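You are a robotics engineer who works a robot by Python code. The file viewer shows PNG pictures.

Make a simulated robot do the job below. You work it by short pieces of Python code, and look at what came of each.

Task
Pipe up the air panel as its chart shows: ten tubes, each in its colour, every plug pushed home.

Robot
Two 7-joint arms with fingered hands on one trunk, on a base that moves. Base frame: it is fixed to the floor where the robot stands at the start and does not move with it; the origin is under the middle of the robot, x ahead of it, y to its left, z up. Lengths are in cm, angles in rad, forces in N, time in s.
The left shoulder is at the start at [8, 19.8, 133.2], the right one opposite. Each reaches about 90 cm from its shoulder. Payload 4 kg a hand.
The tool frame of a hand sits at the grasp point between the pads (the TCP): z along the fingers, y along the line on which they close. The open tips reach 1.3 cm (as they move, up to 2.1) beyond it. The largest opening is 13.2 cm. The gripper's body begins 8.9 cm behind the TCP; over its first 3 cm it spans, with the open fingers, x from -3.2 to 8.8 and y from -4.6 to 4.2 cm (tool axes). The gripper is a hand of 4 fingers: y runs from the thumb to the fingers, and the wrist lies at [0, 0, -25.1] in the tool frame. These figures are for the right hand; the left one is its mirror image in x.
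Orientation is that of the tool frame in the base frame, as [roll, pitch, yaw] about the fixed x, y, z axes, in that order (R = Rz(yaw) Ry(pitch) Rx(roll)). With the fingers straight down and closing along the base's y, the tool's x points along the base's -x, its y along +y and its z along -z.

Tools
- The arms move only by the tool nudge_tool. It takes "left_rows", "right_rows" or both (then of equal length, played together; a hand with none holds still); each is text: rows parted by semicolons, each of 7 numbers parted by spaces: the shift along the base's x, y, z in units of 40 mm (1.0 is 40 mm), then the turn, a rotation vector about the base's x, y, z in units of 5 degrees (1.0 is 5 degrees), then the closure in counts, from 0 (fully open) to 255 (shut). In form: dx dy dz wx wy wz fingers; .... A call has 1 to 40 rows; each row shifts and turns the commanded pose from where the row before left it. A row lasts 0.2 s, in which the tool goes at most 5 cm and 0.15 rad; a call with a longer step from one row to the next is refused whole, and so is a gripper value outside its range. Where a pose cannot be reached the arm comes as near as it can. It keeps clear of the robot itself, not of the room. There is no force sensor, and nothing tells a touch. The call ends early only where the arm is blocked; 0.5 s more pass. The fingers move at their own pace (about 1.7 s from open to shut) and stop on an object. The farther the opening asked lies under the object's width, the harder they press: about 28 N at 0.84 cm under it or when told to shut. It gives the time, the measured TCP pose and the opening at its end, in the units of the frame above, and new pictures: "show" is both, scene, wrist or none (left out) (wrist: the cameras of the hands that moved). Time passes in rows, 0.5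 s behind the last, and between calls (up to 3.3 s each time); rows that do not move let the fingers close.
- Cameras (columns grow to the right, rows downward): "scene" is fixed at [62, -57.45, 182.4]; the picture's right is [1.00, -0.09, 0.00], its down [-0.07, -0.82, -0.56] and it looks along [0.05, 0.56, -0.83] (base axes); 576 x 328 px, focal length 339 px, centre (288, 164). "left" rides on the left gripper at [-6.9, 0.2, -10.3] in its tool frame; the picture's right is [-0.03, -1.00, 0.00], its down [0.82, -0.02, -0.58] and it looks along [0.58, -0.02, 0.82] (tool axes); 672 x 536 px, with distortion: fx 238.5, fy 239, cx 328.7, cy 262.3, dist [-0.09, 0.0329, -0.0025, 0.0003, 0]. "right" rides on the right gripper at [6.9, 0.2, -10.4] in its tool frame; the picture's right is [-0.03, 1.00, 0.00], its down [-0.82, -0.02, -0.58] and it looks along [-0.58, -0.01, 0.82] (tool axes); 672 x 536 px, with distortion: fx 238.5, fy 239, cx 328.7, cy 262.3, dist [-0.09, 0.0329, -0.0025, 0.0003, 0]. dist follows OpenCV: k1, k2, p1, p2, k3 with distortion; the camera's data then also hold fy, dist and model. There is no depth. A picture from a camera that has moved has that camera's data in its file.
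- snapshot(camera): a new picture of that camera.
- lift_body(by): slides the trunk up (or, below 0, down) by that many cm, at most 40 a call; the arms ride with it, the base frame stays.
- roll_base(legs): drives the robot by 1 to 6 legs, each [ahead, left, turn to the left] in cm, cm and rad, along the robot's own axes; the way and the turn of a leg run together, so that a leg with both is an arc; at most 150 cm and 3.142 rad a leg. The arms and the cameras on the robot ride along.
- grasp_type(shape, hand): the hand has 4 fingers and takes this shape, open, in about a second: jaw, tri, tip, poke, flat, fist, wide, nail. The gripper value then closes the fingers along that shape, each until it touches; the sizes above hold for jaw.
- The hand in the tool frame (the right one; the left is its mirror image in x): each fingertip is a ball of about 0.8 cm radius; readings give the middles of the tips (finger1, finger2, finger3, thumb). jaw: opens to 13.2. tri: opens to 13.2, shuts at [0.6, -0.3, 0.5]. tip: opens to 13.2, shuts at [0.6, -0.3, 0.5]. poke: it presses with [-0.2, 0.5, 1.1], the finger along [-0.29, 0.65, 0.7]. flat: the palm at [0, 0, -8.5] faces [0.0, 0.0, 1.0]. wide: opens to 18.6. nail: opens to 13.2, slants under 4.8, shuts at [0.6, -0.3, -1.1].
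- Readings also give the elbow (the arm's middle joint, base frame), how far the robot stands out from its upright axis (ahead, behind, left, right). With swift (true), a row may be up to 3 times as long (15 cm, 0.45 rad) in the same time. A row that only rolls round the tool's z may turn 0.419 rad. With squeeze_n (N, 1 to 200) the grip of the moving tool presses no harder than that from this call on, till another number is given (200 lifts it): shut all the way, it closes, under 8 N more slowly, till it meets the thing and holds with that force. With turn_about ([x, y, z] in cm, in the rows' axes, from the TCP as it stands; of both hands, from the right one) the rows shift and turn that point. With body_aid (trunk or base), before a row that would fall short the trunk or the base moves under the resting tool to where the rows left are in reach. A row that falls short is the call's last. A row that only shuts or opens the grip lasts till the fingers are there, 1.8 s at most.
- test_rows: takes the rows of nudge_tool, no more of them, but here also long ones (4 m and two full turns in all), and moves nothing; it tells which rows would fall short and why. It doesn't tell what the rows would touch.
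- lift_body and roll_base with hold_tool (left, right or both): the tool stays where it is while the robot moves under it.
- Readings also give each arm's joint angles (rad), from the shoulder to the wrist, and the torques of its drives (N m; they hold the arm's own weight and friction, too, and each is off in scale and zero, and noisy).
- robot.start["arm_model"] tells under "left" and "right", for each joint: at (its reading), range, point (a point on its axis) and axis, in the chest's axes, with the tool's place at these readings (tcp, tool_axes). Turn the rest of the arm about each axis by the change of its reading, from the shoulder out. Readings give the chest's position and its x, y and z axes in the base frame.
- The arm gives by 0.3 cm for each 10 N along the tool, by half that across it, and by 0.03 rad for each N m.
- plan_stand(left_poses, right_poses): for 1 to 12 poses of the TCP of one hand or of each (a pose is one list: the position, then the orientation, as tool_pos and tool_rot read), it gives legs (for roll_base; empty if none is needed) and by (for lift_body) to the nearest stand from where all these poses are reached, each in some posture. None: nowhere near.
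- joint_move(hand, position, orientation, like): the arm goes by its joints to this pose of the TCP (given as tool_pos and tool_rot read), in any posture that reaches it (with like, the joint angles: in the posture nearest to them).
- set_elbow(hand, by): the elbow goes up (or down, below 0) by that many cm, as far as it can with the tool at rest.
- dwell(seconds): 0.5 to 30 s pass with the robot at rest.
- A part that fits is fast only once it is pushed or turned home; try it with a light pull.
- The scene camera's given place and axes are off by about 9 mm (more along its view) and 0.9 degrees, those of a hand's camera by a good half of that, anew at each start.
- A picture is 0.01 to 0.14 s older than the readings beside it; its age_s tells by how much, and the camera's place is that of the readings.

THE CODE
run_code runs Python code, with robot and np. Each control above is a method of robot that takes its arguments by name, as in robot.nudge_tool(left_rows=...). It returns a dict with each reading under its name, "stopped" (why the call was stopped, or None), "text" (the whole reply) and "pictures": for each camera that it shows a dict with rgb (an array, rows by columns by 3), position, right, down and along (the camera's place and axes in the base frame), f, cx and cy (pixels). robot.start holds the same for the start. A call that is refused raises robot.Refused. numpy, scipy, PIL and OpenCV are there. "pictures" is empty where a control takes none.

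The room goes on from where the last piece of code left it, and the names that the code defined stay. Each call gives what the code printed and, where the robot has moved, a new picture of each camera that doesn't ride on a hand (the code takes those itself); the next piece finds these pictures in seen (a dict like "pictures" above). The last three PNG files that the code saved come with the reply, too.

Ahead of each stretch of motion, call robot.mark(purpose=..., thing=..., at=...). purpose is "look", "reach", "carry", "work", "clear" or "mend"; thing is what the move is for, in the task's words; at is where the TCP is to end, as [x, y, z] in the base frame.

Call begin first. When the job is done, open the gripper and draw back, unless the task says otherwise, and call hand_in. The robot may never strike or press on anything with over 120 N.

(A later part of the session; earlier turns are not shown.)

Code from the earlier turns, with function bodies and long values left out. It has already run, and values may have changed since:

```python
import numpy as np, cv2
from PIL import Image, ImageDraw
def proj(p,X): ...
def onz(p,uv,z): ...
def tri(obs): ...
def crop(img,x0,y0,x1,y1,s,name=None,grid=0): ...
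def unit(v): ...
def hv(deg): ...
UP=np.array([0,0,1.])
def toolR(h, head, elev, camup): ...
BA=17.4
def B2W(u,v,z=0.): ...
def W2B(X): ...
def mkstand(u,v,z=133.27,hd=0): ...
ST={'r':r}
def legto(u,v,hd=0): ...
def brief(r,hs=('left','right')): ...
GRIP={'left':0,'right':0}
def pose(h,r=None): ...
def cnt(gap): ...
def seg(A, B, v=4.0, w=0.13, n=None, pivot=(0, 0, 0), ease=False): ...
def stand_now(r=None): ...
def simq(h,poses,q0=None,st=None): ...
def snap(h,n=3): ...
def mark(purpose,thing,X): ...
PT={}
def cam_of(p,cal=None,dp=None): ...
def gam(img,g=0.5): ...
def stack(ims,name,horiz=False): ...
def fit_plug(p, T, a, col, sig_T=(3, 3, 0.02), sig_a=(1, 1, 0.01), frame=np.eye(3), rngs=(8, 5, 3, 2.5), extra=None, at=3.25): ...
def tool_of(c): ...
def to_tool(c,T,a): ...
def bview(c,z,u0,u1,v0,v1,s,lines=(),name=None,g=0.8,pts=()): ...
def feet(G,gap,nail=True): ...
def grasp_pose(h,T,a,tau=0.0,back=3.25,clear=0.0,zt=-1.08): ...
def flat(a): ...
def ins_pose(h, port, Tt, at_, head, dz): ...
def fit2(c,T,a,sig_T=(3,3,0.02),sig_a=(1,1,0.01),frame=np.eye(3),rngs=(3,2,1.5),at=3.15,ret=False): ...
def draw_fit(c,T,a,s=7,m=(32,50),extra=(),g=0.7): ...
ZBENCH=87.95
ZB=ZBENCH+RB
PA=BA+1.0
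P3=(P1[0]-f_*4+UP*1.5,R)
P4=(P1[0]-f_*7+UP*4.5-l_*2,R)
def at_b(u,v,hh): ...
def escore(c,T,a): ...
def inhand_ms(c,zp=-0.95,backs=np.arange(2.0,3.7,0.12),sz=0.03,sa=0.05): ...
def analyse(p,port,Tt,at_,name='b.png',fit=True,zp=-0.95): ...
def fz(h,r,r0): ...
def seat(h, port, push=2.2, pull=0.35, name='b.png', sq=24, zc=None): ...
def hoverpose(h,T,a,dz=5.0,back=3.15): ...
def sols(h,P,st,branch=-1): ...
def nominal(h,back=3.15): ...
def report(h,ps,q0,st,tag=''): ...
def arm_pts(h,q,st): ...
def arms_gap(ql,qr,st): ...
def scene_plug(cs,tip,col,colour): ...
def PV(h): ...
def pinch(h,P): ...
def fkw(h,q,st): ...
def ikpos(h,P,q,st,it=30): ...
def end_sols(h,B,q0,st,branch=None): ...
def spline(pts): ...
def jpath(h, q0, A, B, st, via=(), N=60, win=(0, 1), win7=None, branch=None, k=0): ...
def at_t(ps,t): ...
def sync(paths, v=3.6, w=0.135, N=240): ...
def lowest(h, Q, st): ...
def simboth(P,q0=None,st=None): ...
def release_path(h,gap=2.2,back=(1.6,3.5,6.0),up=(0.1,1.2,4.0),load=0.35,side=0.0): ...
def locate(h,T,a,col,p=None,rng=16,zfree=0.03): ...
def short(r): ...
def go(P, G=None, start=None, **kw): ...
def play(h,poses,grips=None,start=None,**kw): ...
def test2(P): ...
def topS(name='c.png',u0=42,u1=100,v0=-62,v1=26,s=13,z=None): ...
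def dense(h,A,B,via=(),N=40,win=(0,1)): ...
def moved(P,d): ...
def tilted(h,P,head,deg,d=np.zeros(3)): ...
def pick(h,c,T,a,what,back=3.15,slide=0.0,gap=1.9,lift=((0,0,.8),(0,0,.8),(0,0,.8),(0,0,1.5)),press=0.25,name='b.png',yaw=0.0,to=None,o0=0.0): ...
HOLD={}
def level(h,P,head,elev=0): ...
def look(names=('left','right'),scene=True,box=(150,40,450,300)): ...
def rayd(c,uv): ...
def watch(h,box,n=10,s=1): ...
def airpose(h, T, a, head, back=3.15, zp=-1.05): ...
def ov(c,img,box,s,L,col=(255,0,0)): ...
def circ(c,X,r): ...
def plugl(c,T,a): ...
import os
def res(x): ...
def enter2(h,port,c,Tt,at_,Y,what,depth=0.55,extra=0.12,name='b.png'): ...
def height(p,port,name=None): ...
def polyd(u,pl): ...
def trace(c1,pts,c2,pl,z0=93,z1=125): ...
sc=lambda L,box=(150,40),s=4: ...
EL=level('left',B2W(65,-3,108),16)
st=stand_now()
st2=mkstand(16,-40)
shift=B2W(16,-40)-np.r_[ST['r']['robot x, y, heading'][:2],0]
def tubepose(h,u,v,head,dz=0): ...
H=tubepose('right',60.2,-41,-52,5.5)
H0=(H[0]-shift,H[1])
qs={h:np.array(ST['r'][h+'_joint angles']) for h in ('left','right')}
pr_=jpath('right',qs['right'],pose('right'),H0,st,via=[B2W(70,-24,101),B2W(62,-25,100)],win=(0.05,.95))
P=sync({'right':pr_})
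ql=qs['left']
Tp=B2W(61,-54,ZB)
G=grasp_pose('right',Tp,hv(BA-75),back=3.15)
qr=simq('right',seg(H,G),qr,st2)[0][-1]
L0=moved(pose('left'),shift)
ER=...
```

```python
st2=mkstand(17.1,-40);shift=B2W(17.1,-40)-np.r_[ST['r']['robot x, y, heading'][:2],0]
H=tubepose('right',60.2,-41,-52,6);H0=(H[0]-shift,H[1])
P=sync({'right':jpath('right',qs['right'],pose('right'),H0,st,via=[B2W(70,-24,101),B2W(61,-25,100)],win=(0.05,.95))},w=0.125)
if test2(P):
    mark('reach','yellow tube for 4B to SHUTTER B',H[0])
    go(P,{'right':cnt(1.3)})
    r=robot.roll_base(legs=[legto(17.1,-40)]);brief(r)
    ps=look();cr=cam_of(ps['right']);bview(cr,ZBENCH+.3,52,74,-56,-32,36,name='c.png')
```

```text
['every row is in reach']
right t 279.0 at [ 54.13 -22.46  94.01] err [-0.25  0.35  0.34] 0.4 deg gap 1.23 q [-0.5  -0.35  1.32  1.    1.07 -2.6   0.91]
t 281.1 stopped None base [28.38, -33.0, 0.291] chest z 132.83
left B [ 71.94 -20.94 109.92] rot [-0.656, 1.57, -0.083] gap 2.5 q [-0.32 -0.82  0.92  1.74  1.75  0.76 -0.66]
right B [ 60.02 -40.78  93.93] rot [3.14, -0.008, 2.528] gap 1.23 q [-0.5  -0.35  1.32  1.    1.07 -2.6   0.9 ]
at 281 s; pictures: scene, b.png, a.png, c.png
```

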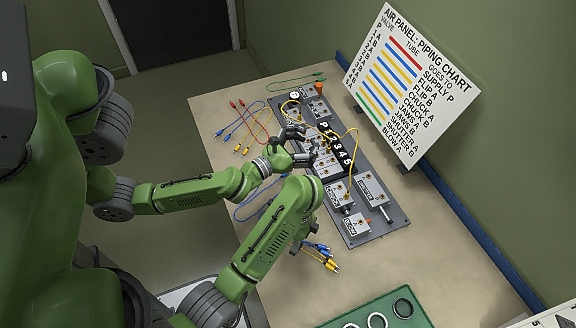

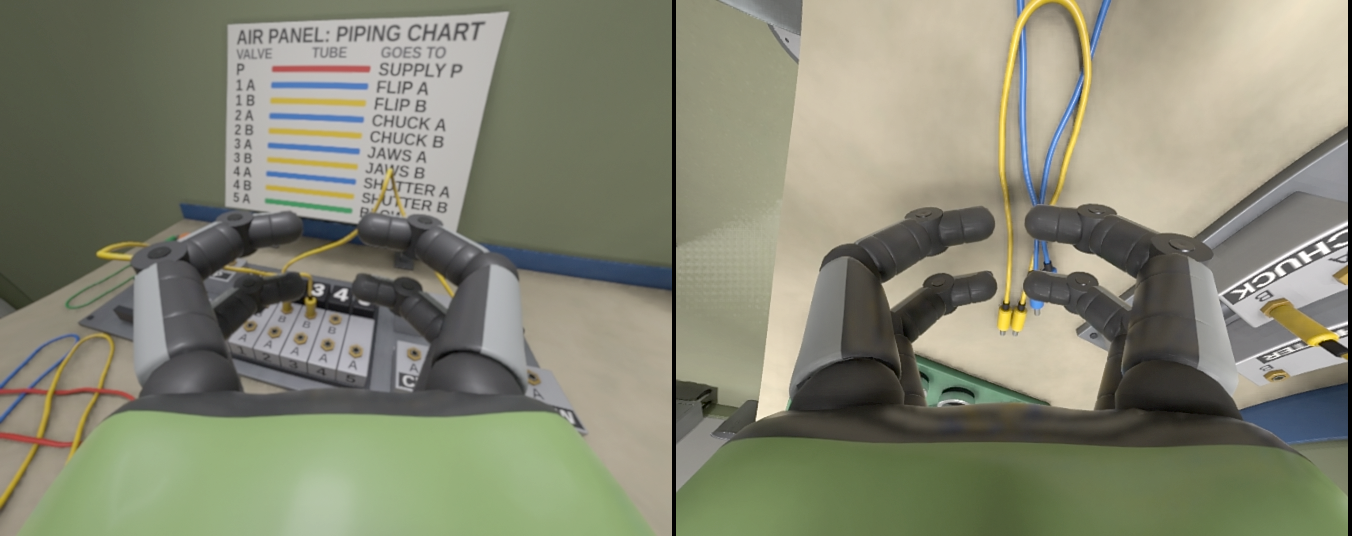

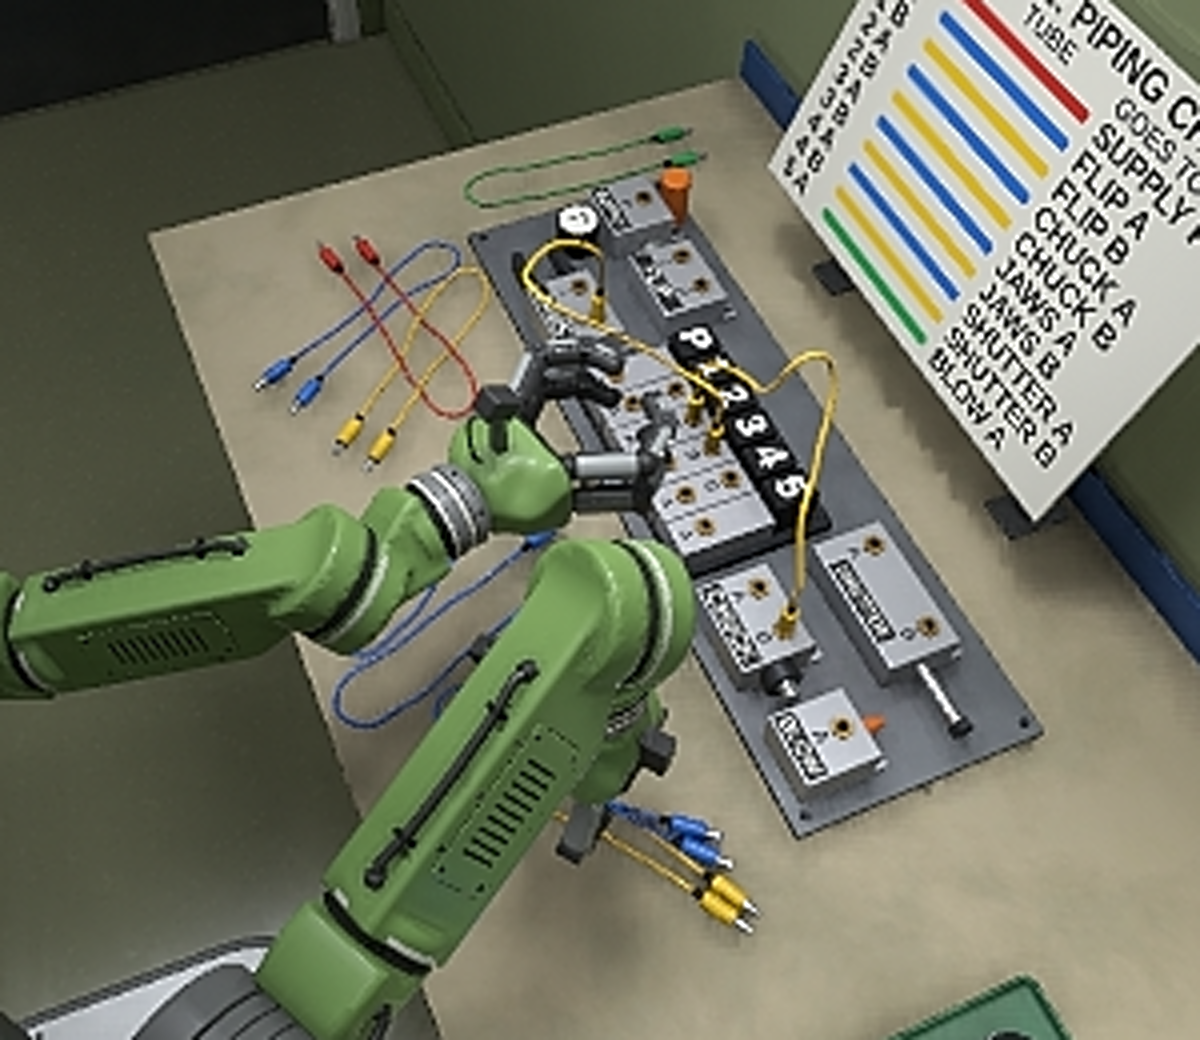

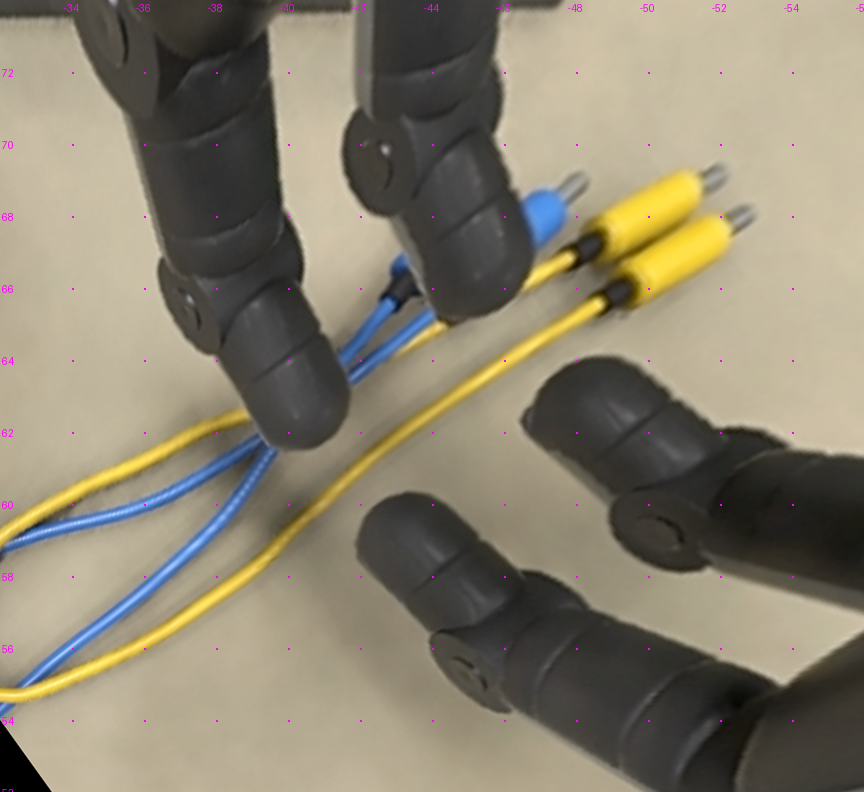

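```python
A_=tool_of(cr);hd=-48;G=tubepose('right',60.0,-40.9,hd);l=hv(BA+hd+90)
off=lambda o,z:(G[0]+l*o+UP*z,G[1])
ps_=seg(A_,off(-.15,1.4),v=1.8)+[off(-.15,.6),off(-.2,.1),off(-.7,-.1),off(-1.4,-.2),off(-2.0,-.25),off(-1.8,-.25)];n=len(ps_);ps_+=[ps_[-1]]*3
mark('reach','yellow tube for 4B to SHUTTER B',G[0])
play('right',ps_,[GRIP['right']]*n+[255]*3,start=A_,squeeze_n=5);p1=snap('right',1);print(ST['r']['right_fingertips'])
E_=tubepose('right',55.3,-43.2,-78,0.9);S_=ps_[-1]
ps_=[moved(S_,UP*.8)]+seg(moved(S_,UP*.8),moved(E_,UP*.9),v=1.4,w=.11)+[E_]
mark('carry','yellow tube for 4B to SHUTTER B',E_[0])
play('right',ps_,255,start=S_);p2=snap('right',2)
stack([Image.fromarray(gam(q['rgb'],.7).astype(np.uint8)) for q in (p1,p2)],'b.png',True)
```

```text
right t 284.4 at [ 58.8  -41.9   87.88] err [0.14 0.2  0.46] 0.4 deg gap 0.0 q [-0.49 -0.38  1.1   1.16  0.9  -2.4   0.66]
[[1.7, 0.81, -1.16], [-1.77, 0.91, -1.1], [-1.8, -0.41, -1.04], [1.74, -0.2, -1.25]]
right t 286.4 at [ 55.18 -43.18  88.61] err [-0.12  0.02  0.04] 0.2 deg gap 0.0 q [-0.51 -0.59  1.28  1.19  0.91 -2.4   1.2 ]
at 286 s; pictures: scene, b.png
```

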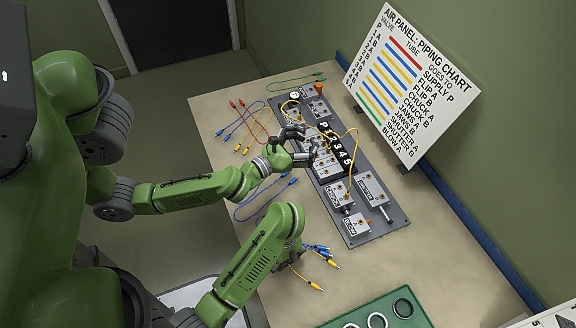

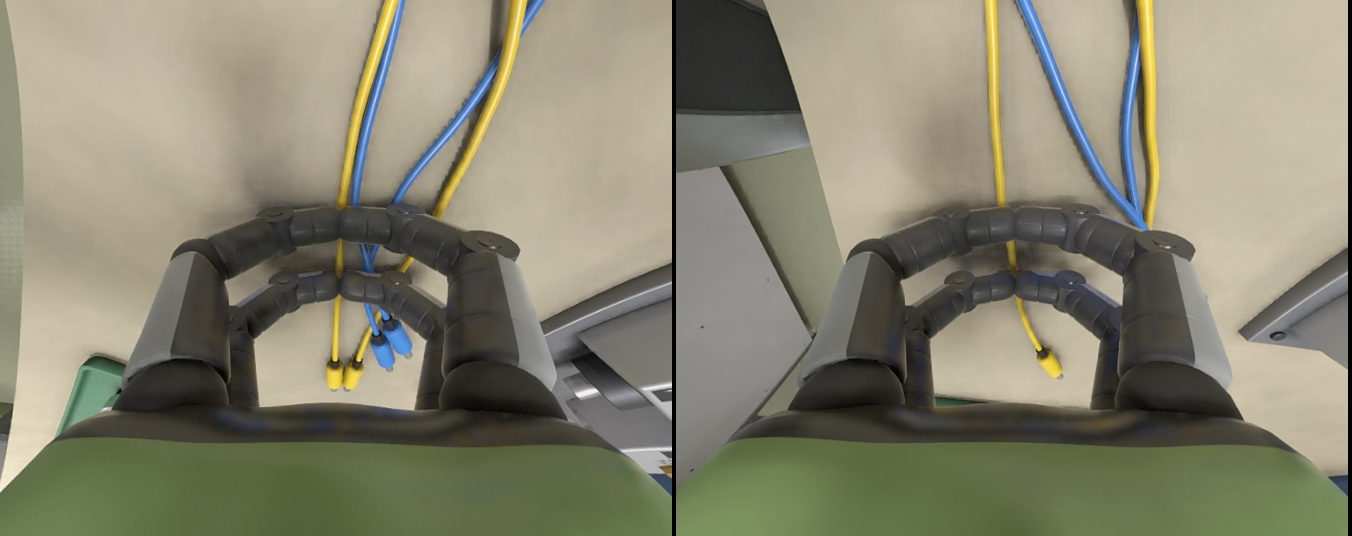

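```python
c=cam_of(p2);T0=onz(c,(384,378),ZB);a0=flat(T0-onz(c,(365,352),ZB))
c,T,a=locate('right',T0,a0,'y',p=p2,rng=8)
Hv=hoverpose('right',T,a,3.5);A_=pose('right')
ps_=[A_,moved(A_,UP*1.2)]+seg(moved(A_,UP*1.2),Hv,v=2.2,w=.12)
mark('reach','first plug of the yellow tube for SHUTTER B',Hv[0])
if test2({'right':ps_}):
    play('right',ps_,cnt(1.9));c,T,a=locate('right',T,a,'y');
    stack([draw_fit(c,T,a,s=5),bview(c,ZB,52,74,-60,-38,22,lines=feet(grasp_pose('right',T,a,back=3.15),1.9))],'b.png',True)
```

```text
right plug tip [ 62.06 -55.47  88.53] head -52.4 [-0.14  0.22 -0.36 -0.06  0.24 -0.16]
['every row is in reach']
right t 289.1 at [ 59.38 -51.61  91.12] err [ 0.35 -0.06 -0.05] 0.6 deg gap 1.96 q [-0.23 -0.52  1.26  1.22  1.04 -2.56  0.6 ]
right plug tip [ 61.85 -55.51  88.59] head -59.0 [ 0.39  0.39 -0.23  0.18 -0.13  0.05]
at 289 s; pictures: scene, b.png
```

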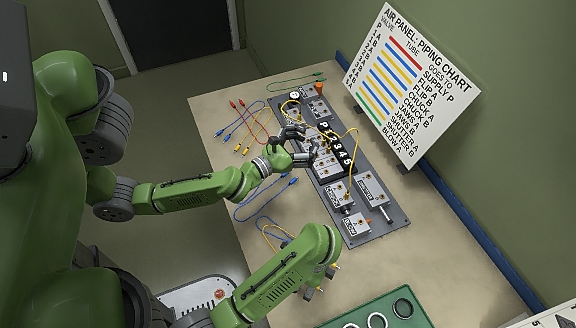

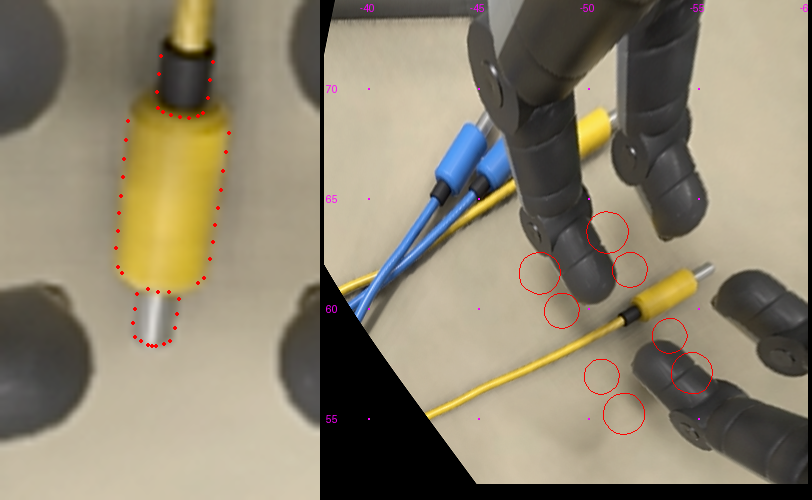

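```python
c,Tt,at_=pick('right',c,T,a,'first plug of the yellow tube for SHUTTER B',lift=((0,0,.8),(0,0,.8),(0,.3,.8),(0,1,1.5)),to=B2W(69,-39,133))
```

```text
right t 291.5 at [ 59.1  -51.08  87.59] err [-0.21  0.18  0.17] 0.2 deg gap 0.63 q [-0.25 -0.49  1.13  1.26  0.94 -2.44  0.64]
 tq [0.09, 4.32, 8.3, 3.37, 0.11, -0.12, 0.0] tips [[1.84, 0.83, -1.07], [-1.81, 1.39, -1.11], [-1.79, -1.38, -1.12], [1.9, -0.86, -1.13]]
right t 292.9 None at B [ 59.01 -49.98  91.32] gap 0.3 tq [0.15, 7.17, 11.53, 5.59, 0.17, 0.04, -0.04]
 tips [[1.83, 0.67, -1.0], [-1.86, 1.02, -1.07], [-1.89, -1.23, -1.07], [1.76, -0.8, -1.08]]
 in hand [-4.79  0.11 -0.62] [-0.99  0.04  0.11] [ 0.29  0.3  -0.04 -0.04  0.17 -0.04]
at 293 s; pictures: scene, b.png
```

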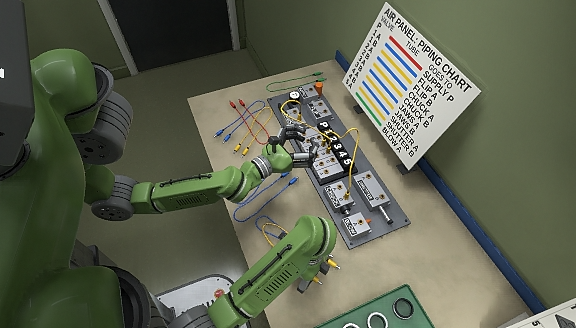

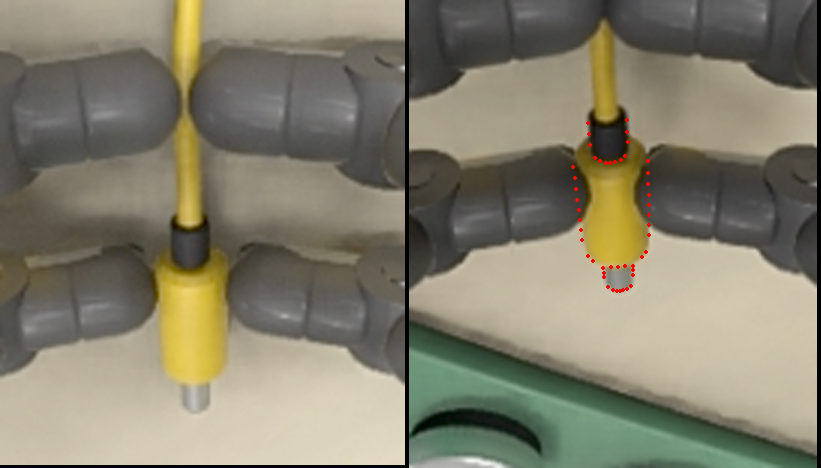

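```python
st=stand_now();qs={h:np.array(ST['r'][h+'_joint angles']) for h in ('left','right')}
HR=level('right',B2W(68.5,-41,125),48,33)
P=sync({'right':jpath('right',qs['right'],pose('right'),HR,st,via=[B2W(60,-46,101),B2W(65,-42.5,114)],win=(.15,.95))},v=2.8)
P['right']+=[moved(HR,UP*z) for z in (1.6,3,4.2,5.3,6.3,7.3,8.3)]
P['left']=[pose('left')]*len(P['right']);simboth(P);del P['left']
if test2(P):
    mark('carry','yellow tube for 4B to SHUTTER B',P['right'][-1][0])
    go(P);ps=look()
```

```text
right 22 err 0.01 end [-0.15 -0.02  1.66  1.12  1.46 -2.33  2.18] margin [1.49 0.48 0.   1.09 1.41 0.31 0.82] minJ6 2.06 step 0.11
    over bench, panel [ 5.4 99. ]
 left 22 err 0.00 end [-0.31 -0.84  0.95  1.72  1.74  0.74 -0.63] margin [1.56 0.31 0.71 0.85 1.12 2.12 2.37] minJ6 0.74 step 0.01
    over bench, panel [15.6 99. ]
  arms gap min 6.8 at 3, end 20.6; plugs apart max 33.7
['every row is in reach']
right t 297.8 at [ 69.7  -39.52 134.46] err [-0.02  0.13  0.2 ] 0.2 deg gap 0.3 q [-0.15 -0.02  1.68  1.1   1.46 -2.34  2.19]
at 300 s; pictures: scene, b.png, a.png
```

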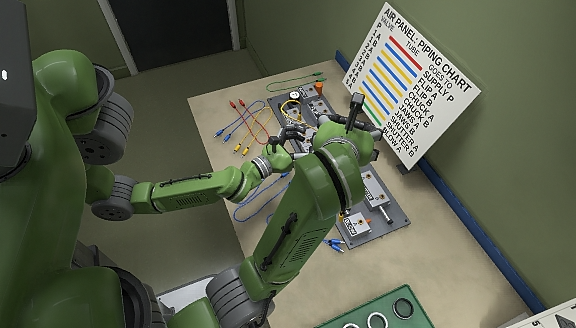

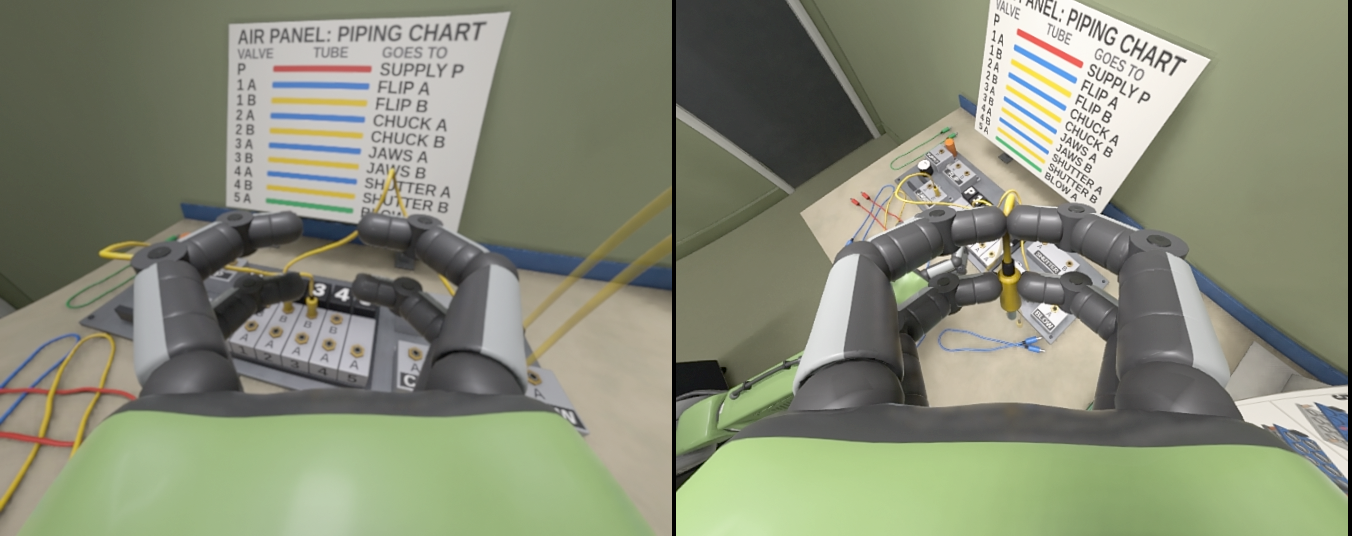

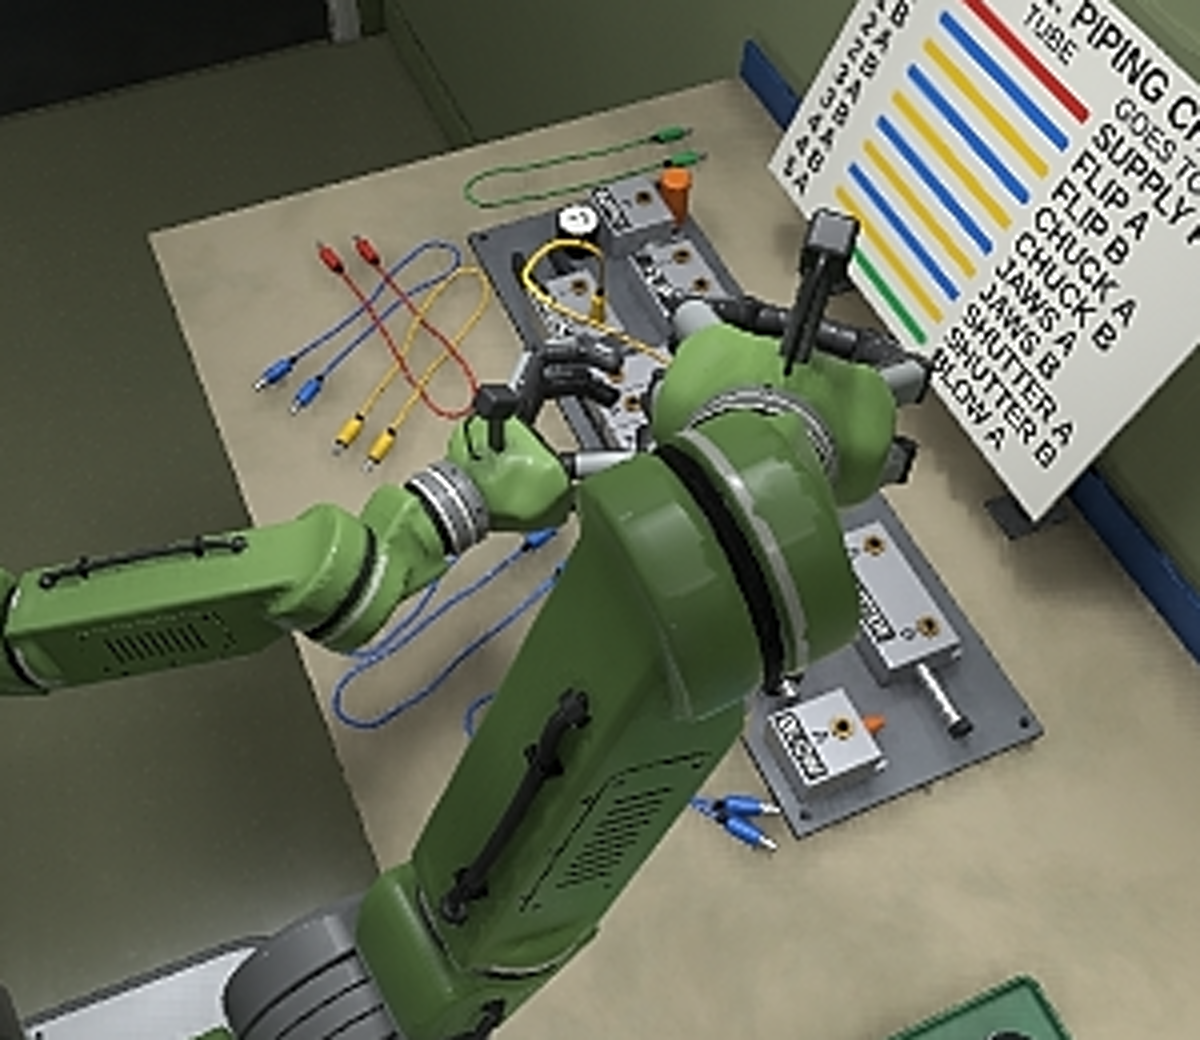

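```python
fr=watch('right',(315,295,365,345),12,2)
cr=cam_of(ps['right']);cl=cam_of(ps['left'])
for z in (92,96,100): print(W2B(onz(cr,(340,318),z)))
for u in ((600,285),(640,240),(560,325)):
    d=rayd(cl,u);o=np.array(cl['position']);print([W2B(o+d*k).round(1).tolist() for k in (16,19,22,25)])
```

```text
[ 71.87 -38.3   92.  ]
[ 71.44 -38.69  96.  ]
[ 71.01 -39.08 100.  ]
[[71.9, -33.7, 110.5], [73.9, -35.5, 109.3], [75.9, -37.4, 108.1], [77.9, -39.3, 106.9]]
[[72.5, -34.1, 112.6], [74.6, -36.0, 111.8], [76.8, -38.0, 111.0], [78.9, -39.9, 110.2]]
[[71.1, -32.9, 108.4], [73.0, -34.6, 106.8], [74.9, -36.3, 105.2], [76.7, -38.0, 103.6]]
at 305 s; pictures: b.png
```

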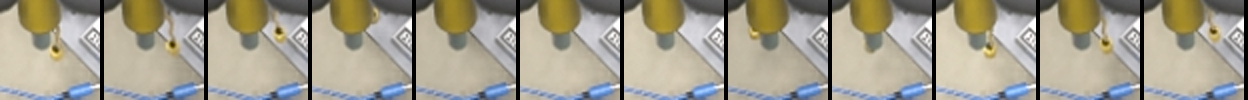

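```python
HL=level('left',B2W(66,-37.5,97.5),6)
P=sync({'left':dense('left',pose('left'),HL,via=[B2W(66.5,-28,103)])},v=3)
P['right']=[pose('right')]*len(P['left']);simboth(P);del P['right']
if test2(P):
    mark('reach','dangling second plug of the yellow tube',HL[0]+hv(BA+6)*6)
    go(P);r=robot.dwell(seconds=20);ST['r']=r
    fr=watch('left',(290,190,380,320),10,1)
    Image.fromarray(gam(fr[-1]['rgb'],.7).astype(np.uint8)).save('a.png')
```

```text
left 7 err 0.00 end [-0.87 -0.61  0.7   1.49  1.26  1.16 -0.33] margin [1.   0.29 0.75 0.82 1.23 1.71 2.45] minJ6 0.80 step 0.10
    over bench, panel [ 6. 99.]
 right 7 err 0.01 end [-0.15  0.    1.66  1.1   1.47 -2.35  2.2 ] margin [1.72 1.16 0.   1.07 1.39 0.52 0.8 ] minJ6 2.35 step 0.02
    over bench, panel [27.2 99. ]
  arms gap min 16.5 at 6, end 16.5; plugs apart max 36.2
['every row is in reach']
left t 310.6 at [ 67.15 -37.29  99.33] err [0.16 0.11 0.03] 0.2 deg gap 2.5 q [-0.87 -0.61  0.7   1.48  1.25  1.16 -0.32]
at 331 s; pictures: scene, b.png, a.png
```

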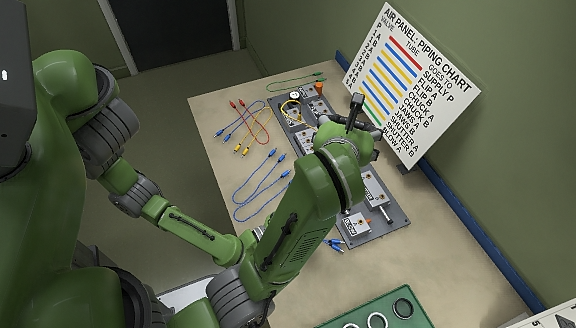

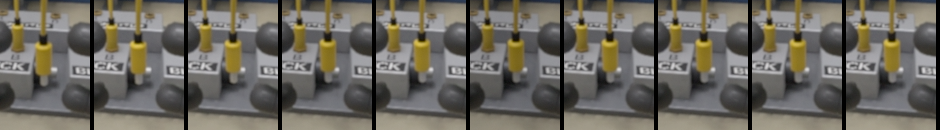

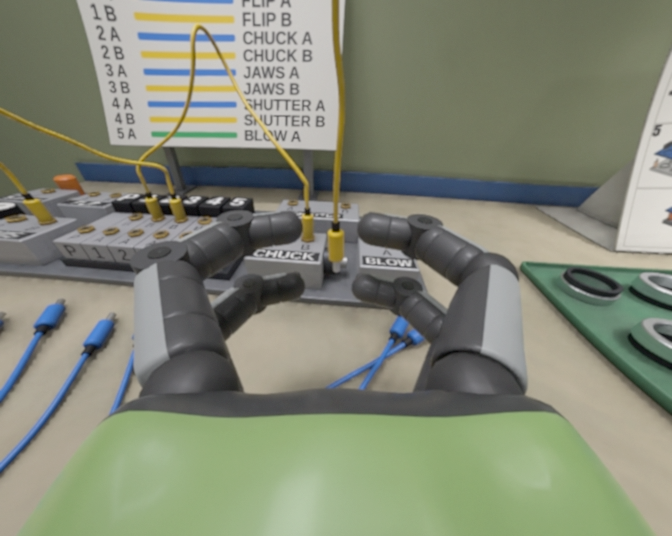

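```python
def airfit(h,T,a,col,p=None,rng=8,n=6):
    p=p or snap(h,n);c=cam_of(p)
    T,a,e,b=fit_plug(c,T,a,col,sig_T=(1.5,1.5,1.5),sig_a=(.1,.1,.1),rngs=(rng,5,3))
    T,a,rr=fit2(c,T,a,sig_T=(1,1,1),sig_a=(.06,.06,.06));return c,T,a,p
pl=snap('left',12);cl=cam_of(pl);o=np.array(cl['position']);d=rayd(cl,(335.5,272))
T0=o+d*(72.5-W2B(o)[0])/W2B(d)[0];print(W2B(T0))
cl,T,a,pl=airfit('left',T0,-UP,'y',pl);print(W2B(T),W2B(a),np.linalg.norm(T-o))
pr=snap('right',12);cr=cam_of(pr)
ims=[draw_fit(cl,T,a,s=6)]
M=T-a*2.5
for k in (1.0,.96,.92):
    Tk=o+(M-o)*k+a*2.5;ims.append(ov(cr,gam(pr['rgb'],.7),(318,290,358,335),7,[circ(cr,Tk-a*3.8,.65),[Tk-a*3.8,Tk-a*3.8+UP*15]]));print(k,W2B(Tk))
stack(ims,'b.png',True)
```

```text
[ 72.5  -37.56  93.81]
[ 72.63 -37.57  93.88] [-0.04 -0.06 -1.  ] 20.706129769007077
1.0 [ 72.63 -37.57  93.88]
0.96 [ 71.97 -37.61  94.28]
0.92 [ 71.3  -37.65  94.67]
at 331 s; pictures: b.png
```

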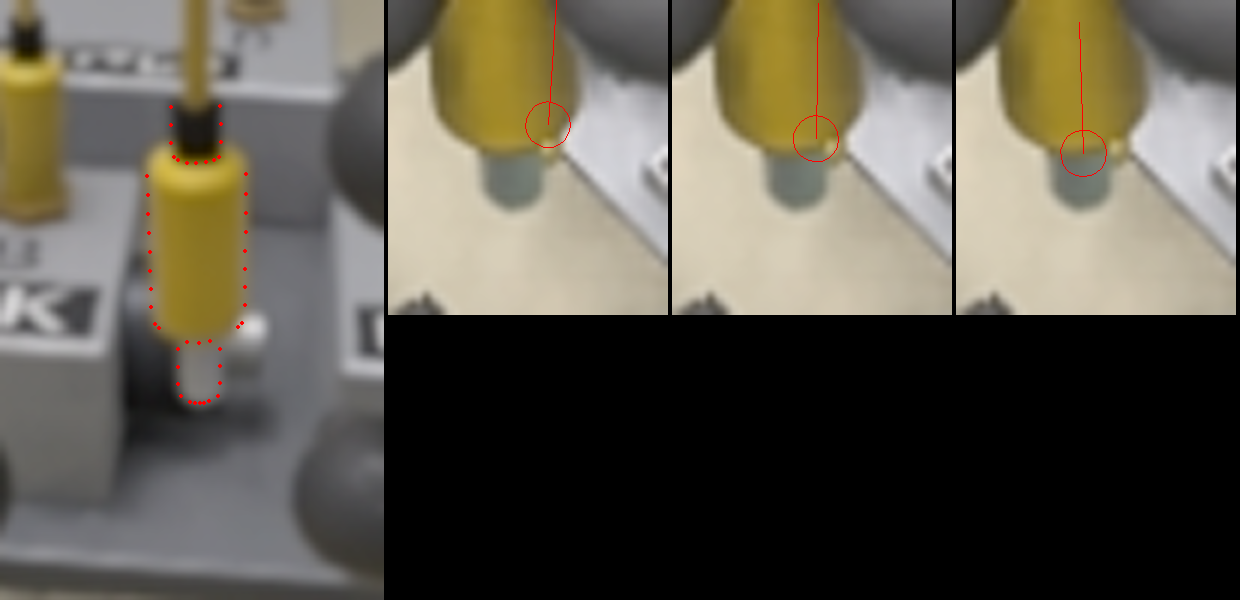

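```python
T1=o+(M-o)*0.98+a*2.5;a1=unit(a-UP);cA,TA,aA=cl,T,a
G=airpose('left',T1,a1,6);f_=G[1][:,2];A_=tool_of(cl)
mark('reach','dangling second plug of the yellow tube',G[0])
play('left',seg(A_,moved(G,-f_*1.8),v=1.8),start=A_)
c2,T2,a2,p2=airfit('left',T1,a1,'y',n=12);print(W2B(T2),W2B(a2),to_tool(c2,T2,a2))
t=tri([(cA,proj(cA,TA-aA*2.5)),(c2,proj(c2,T2-a2*2.5))]);print('two views',W2B(t[0]+a2*2.5),t[1])
o2=np.array(c2['position']);M2=T2-a2*2.5;print('size',W2B(o2+(M2-o2)*.965+a2*2.5),'first',W2B(T1))
draw_fit(c2,T2,a2,s=6).save('b.png')
```

```text
left t 332.2 at [ 71.74 -37.58  98.98] err [ 0.09 -0.05 -0.06] 0.2 deg gap 2.5 q [-0.75 -0.51  0.7   1.4   1.35  1.01 -0.3 ]
[ 72.72 -37.53  93.59] [-0.02 -0.05 -1.  ] (array([ 5.33, -0.07,  1.27]), array([ 1.  , -0.03, -0.  ]))
two views [ 71.6  -37.62  94.51] [array([-0., -0.]), array([0.1, 0. ])]
size [ 72.29 -37.56  93.94] first [ 72.3  -37.59  94.08]
at 332 s; pictures: scene, b.png
```

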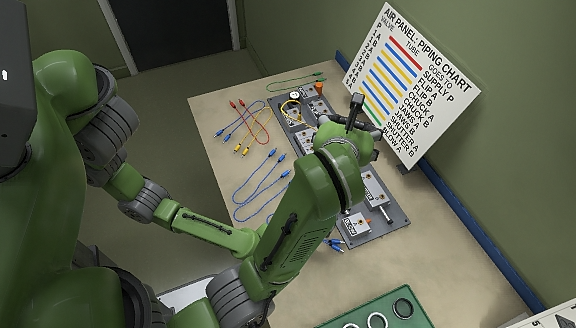

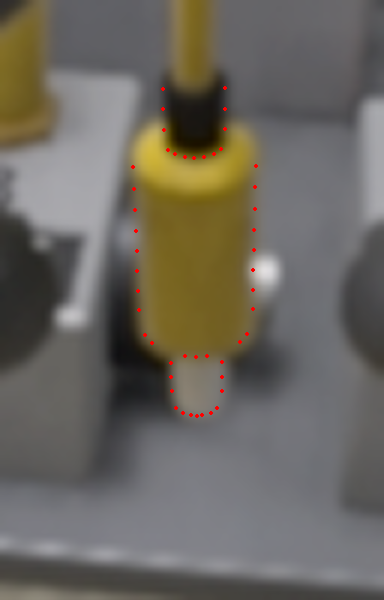

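```python
def airgrab(h,c2,T2,a2,head,k=0.962,back=3.15,zp=-1.08,tilt=0,name='b.png'):
    o2=np.array(c2['position']);M2=T2-a2*2.5;a3=unit(a2-UP);T3=o2+(M2-o2)*k+a3*2.5
    G=airpose(h,T3,a3,head,back=back,zp=zp)
    if tilt: G=tilted(h,G,BA+head,-tilt)
    A_=tool_of(c2);ps_=seg(A_,G,v=1.0);n=len(ps_);ps_+=[G]*4
    play(h,ps_,[GRIP[h]]*(n+1)+[255]*3,start=A_,squeeze_n=5);print(ST['r'][h+'_fingertips'])
    p=snap(h,3);c=cam_of(p);Tt,at_,rr=inhand_ms(c,zp=-1.05);print(Tt,at_,rr);X,R=tool_of(c)
    stack([draw_fit(c,X+R@Tt,R@at_,s=4,m=(60,66)),crop(gam(p['rgb'],.7),270,190,405,345,3)],name,True);HOLD[h]=(Tt,at_);return p
print(tilted('left',G,BA+6,-7)[1][:,2])
p=airgrab('left',c2,T2,a2,6)
```

```text
[ 0.91  0.39 -0.14]
left t 334.9 at [ 73.54 -37.36  99.04] err [ 0.13 -0.1   0.14] 0.1 deg gap 0.26 q [-0.71 -0.46  0.69  1.37  1.36  0.96 -0.27]
[[-1.83, 0.64, -1.05], [1.75, 1.14, -1.12], [1.87, -1.24, -1.08], [-1.86, -0.89, -0.97]]
[ 5.1  -0.   -1.12] [ 1.    0.01 -0.02] [ 0.23 -0.11  0.03  0.12 -0.04  0.03]
at 335 s; pictures: scene, b.png
```

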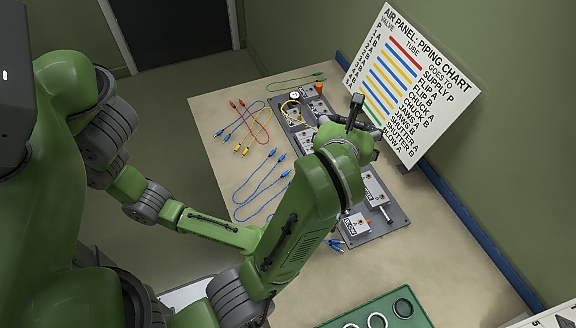

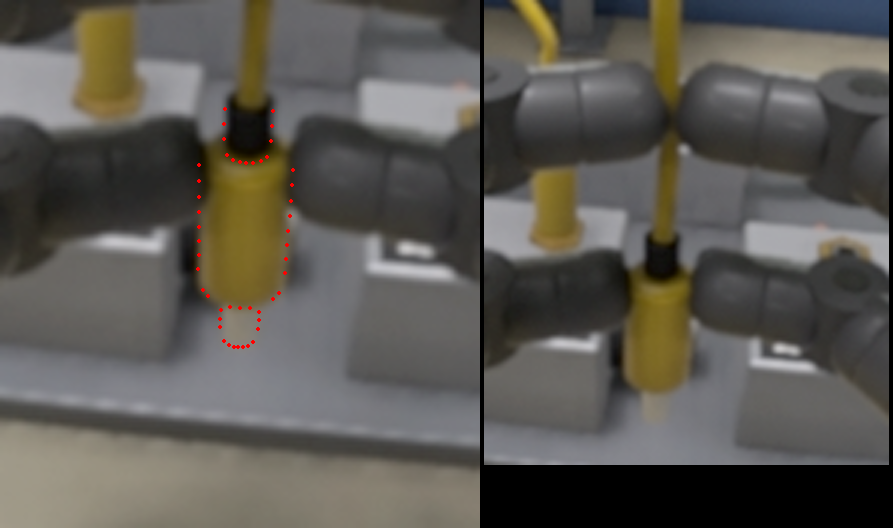

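```python
pr=snap('right',3);c=cam_of(pr);Tr,ar,rr=inhand_ms(c,zp=-0.55);print('right',Tr,ar,rr);X,R=tool_of(c);draw_fit(c,X+R@Tr,R@ar,s=4,m=(40,50)).save('c.png')
HOLD['right']=(Tr,ar);st=stand_now();qs={h:np.array(ST['r'][h+'_joint angles']) for h in ('left','right')}
ER=ins_pose('right','SB',*HOLD['right'],PA+52,1.1);EL=ins_pose('left','B4',*HOLD['left'],PA+35,1.1);print(ER[1][:,2])
P2=sync({'right':jpath('right',qs['right'],pose('right'),ER,st,via=[B2W(78,-43,120),B2W(86.5,-41,106),PT['SB']+B2W(-.8,-.8,6.5)],win=(0,.85)),'left':dense('left',pose('left'),EL,via=[B2W(72.5,-31,98.8),B2W(75.5,-25,98.8),B2W(79.5,-21.6,97.8)],win=(0,.8))},v=2.8)
for h in P2: P2[h].insert(-1,(0.35*P2[h][-2][0]+0.65*P2[h][-1][0],P2[h][-1][1]))
simboth(P2)
if test2(P2):
    mark('carry','yellow tube to 4B and SHUTTER B',ER[0])
    go(P2)
    ps=look()
```

```text
right [-5.13  0.09 -0.33] [-1.    0.04  0.07] [-0.03  0.18 -0.26  0.08 -0.08 -0.01]
[ 0.33  0.94 -0.07]
 right 16 err 0.00 end [-0.06  0.38  0.38  0.71  1.84 -1.03  0.24] margin [1.78 1.15 0.09 0.68 1.02 0.6  0.94] minJ6 1.03 step 0.16
    over bench, panel [6.7 1.7]
 left 16 err 0.01 end [-0.35 -0.12  0.6   1.07  1.22  1.16 -0.27] margin [1.17 0.65 0.94 1.03 1.51 1.59 2.63] minJ6 1.00 step 0.06
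    over bench, panel [5.5 0.6]
  arms gap min 9.0 at 12, end 9.1; plugs apart max 33.9
['every row is in reach']
right t 338.7 at [ 90.55 -37.22  99.33] err [ 0.09 -0.01  0.17] 0.4 deg gap 0.26 q [-0.05  0.36  0.38  0.74  1.82 -1.02  0.26]
left t 338.7 at [ 82.72 -19.06  99.29] err [-0.1   0.04  0.11] 0.2 deg gap 0.24 q [-0.35 -0.14  0.63  1.07  1.22  1.15 -0.27]
at 339 s; pictures: scene, c.png, b.png, a.png
```

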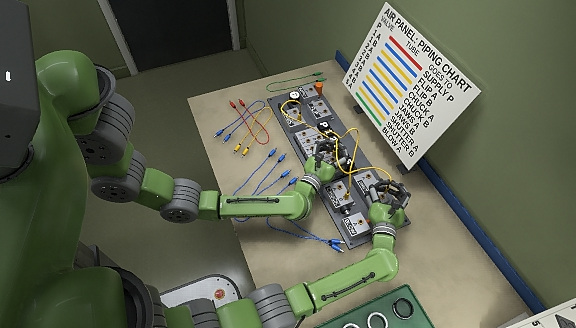

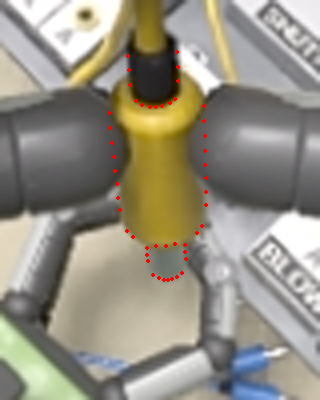

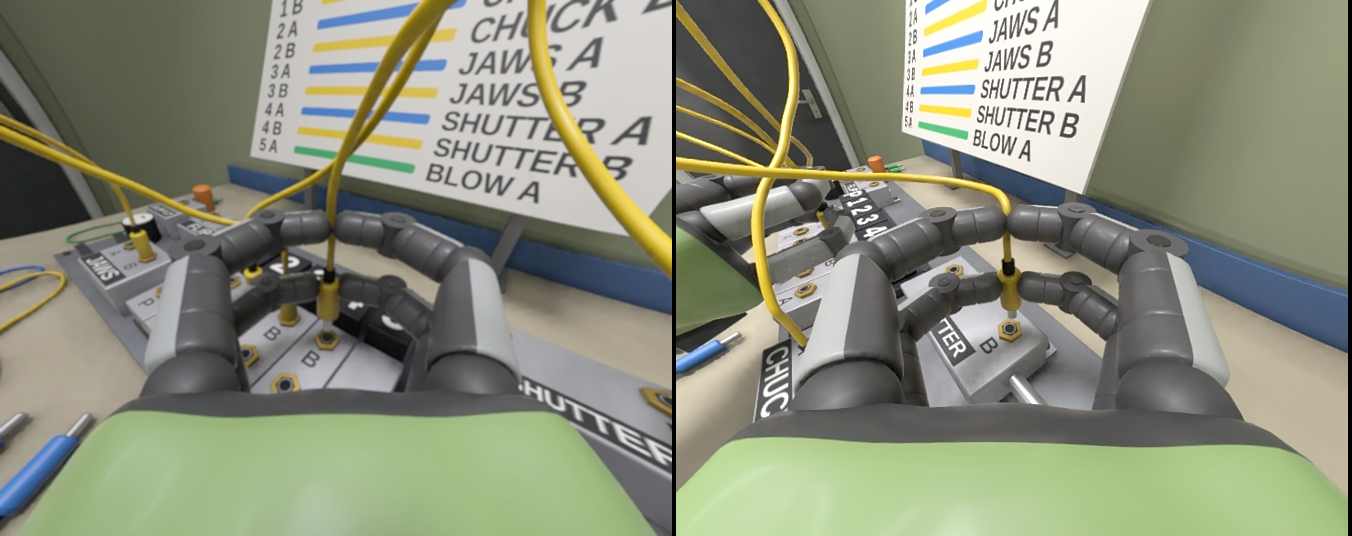

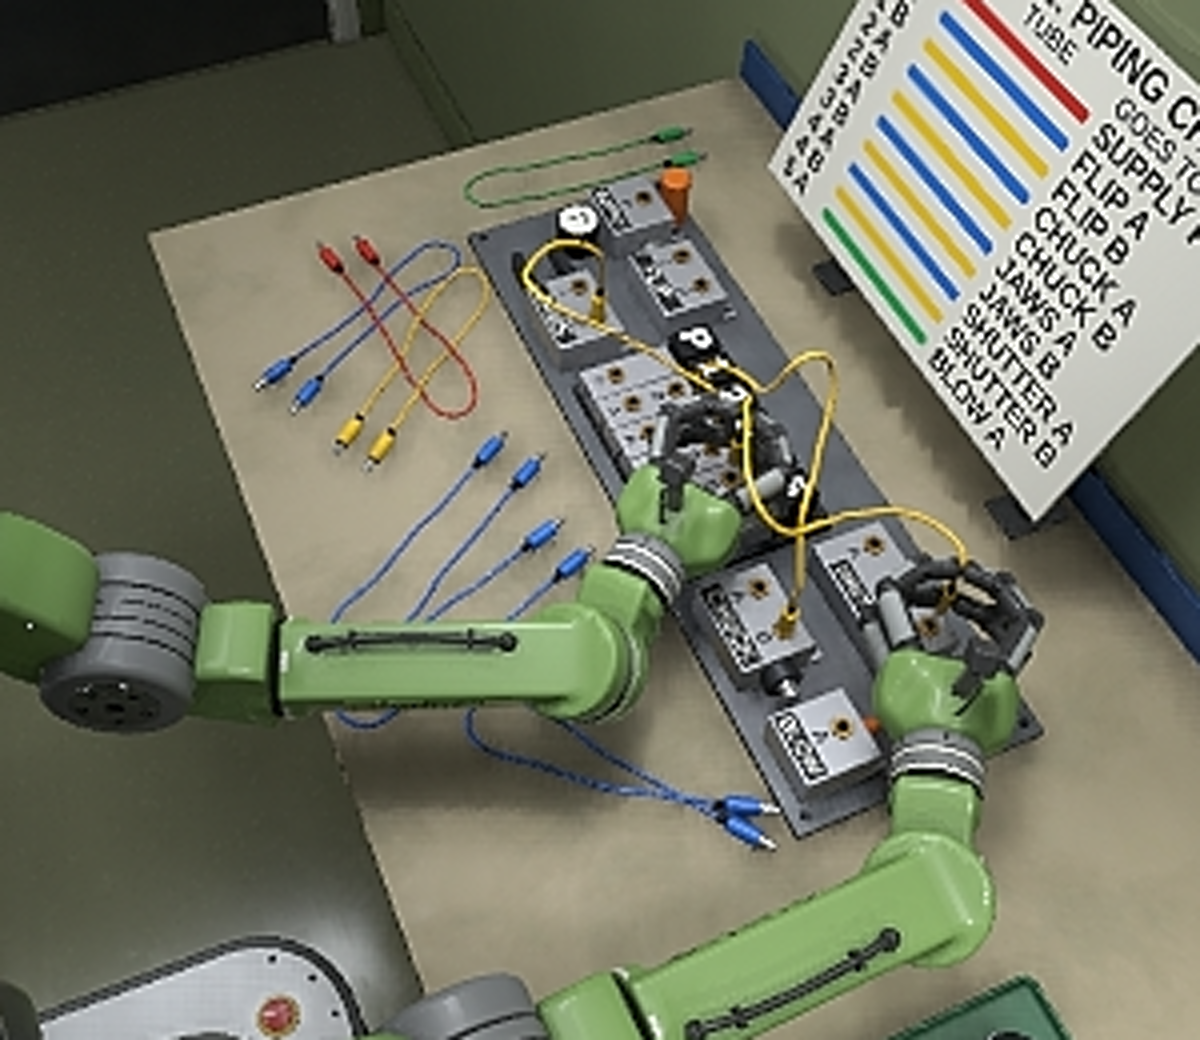

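```python
def both(ps,ports):
    out={};ims=[]
    for h,port in ports.items():
        out[h]=analyse(ps[h],port,*HOLD[h],name='_t.png');ims.append(Image.open('_t.png').copy());os.remove('_t.png')
    stack(ims,'b.png',True);return out
AN=both(ps,{'left':'B4','right':'SB'})
```

```text
tip in tool [ 5.08 -0.04 -1.2 ] axis [ 1.    0.   -0.04] res [-0.03 -0.32 -0.02  0.01 -0.31  0.07]
 port seen [0.25 0.35] 0.92 others [] | tip-port fwd -0.35 left 0.03 up 1.33 | lean fwd -1.3 left -0.3
tip in tool [-5.09  0.12 -0.28] axis [-1.    0.04  0.08] res [ 0.17  0.31 -0.25  0.06 -0.09  0.03]
 port seen [-0.01 -0.1 ] 0.96 others [] | tip-port fwd 0.14 left -0.21 up 1.23 | lean fwd 0.8 left -0.6
at 339 s; pictures: b.png
```

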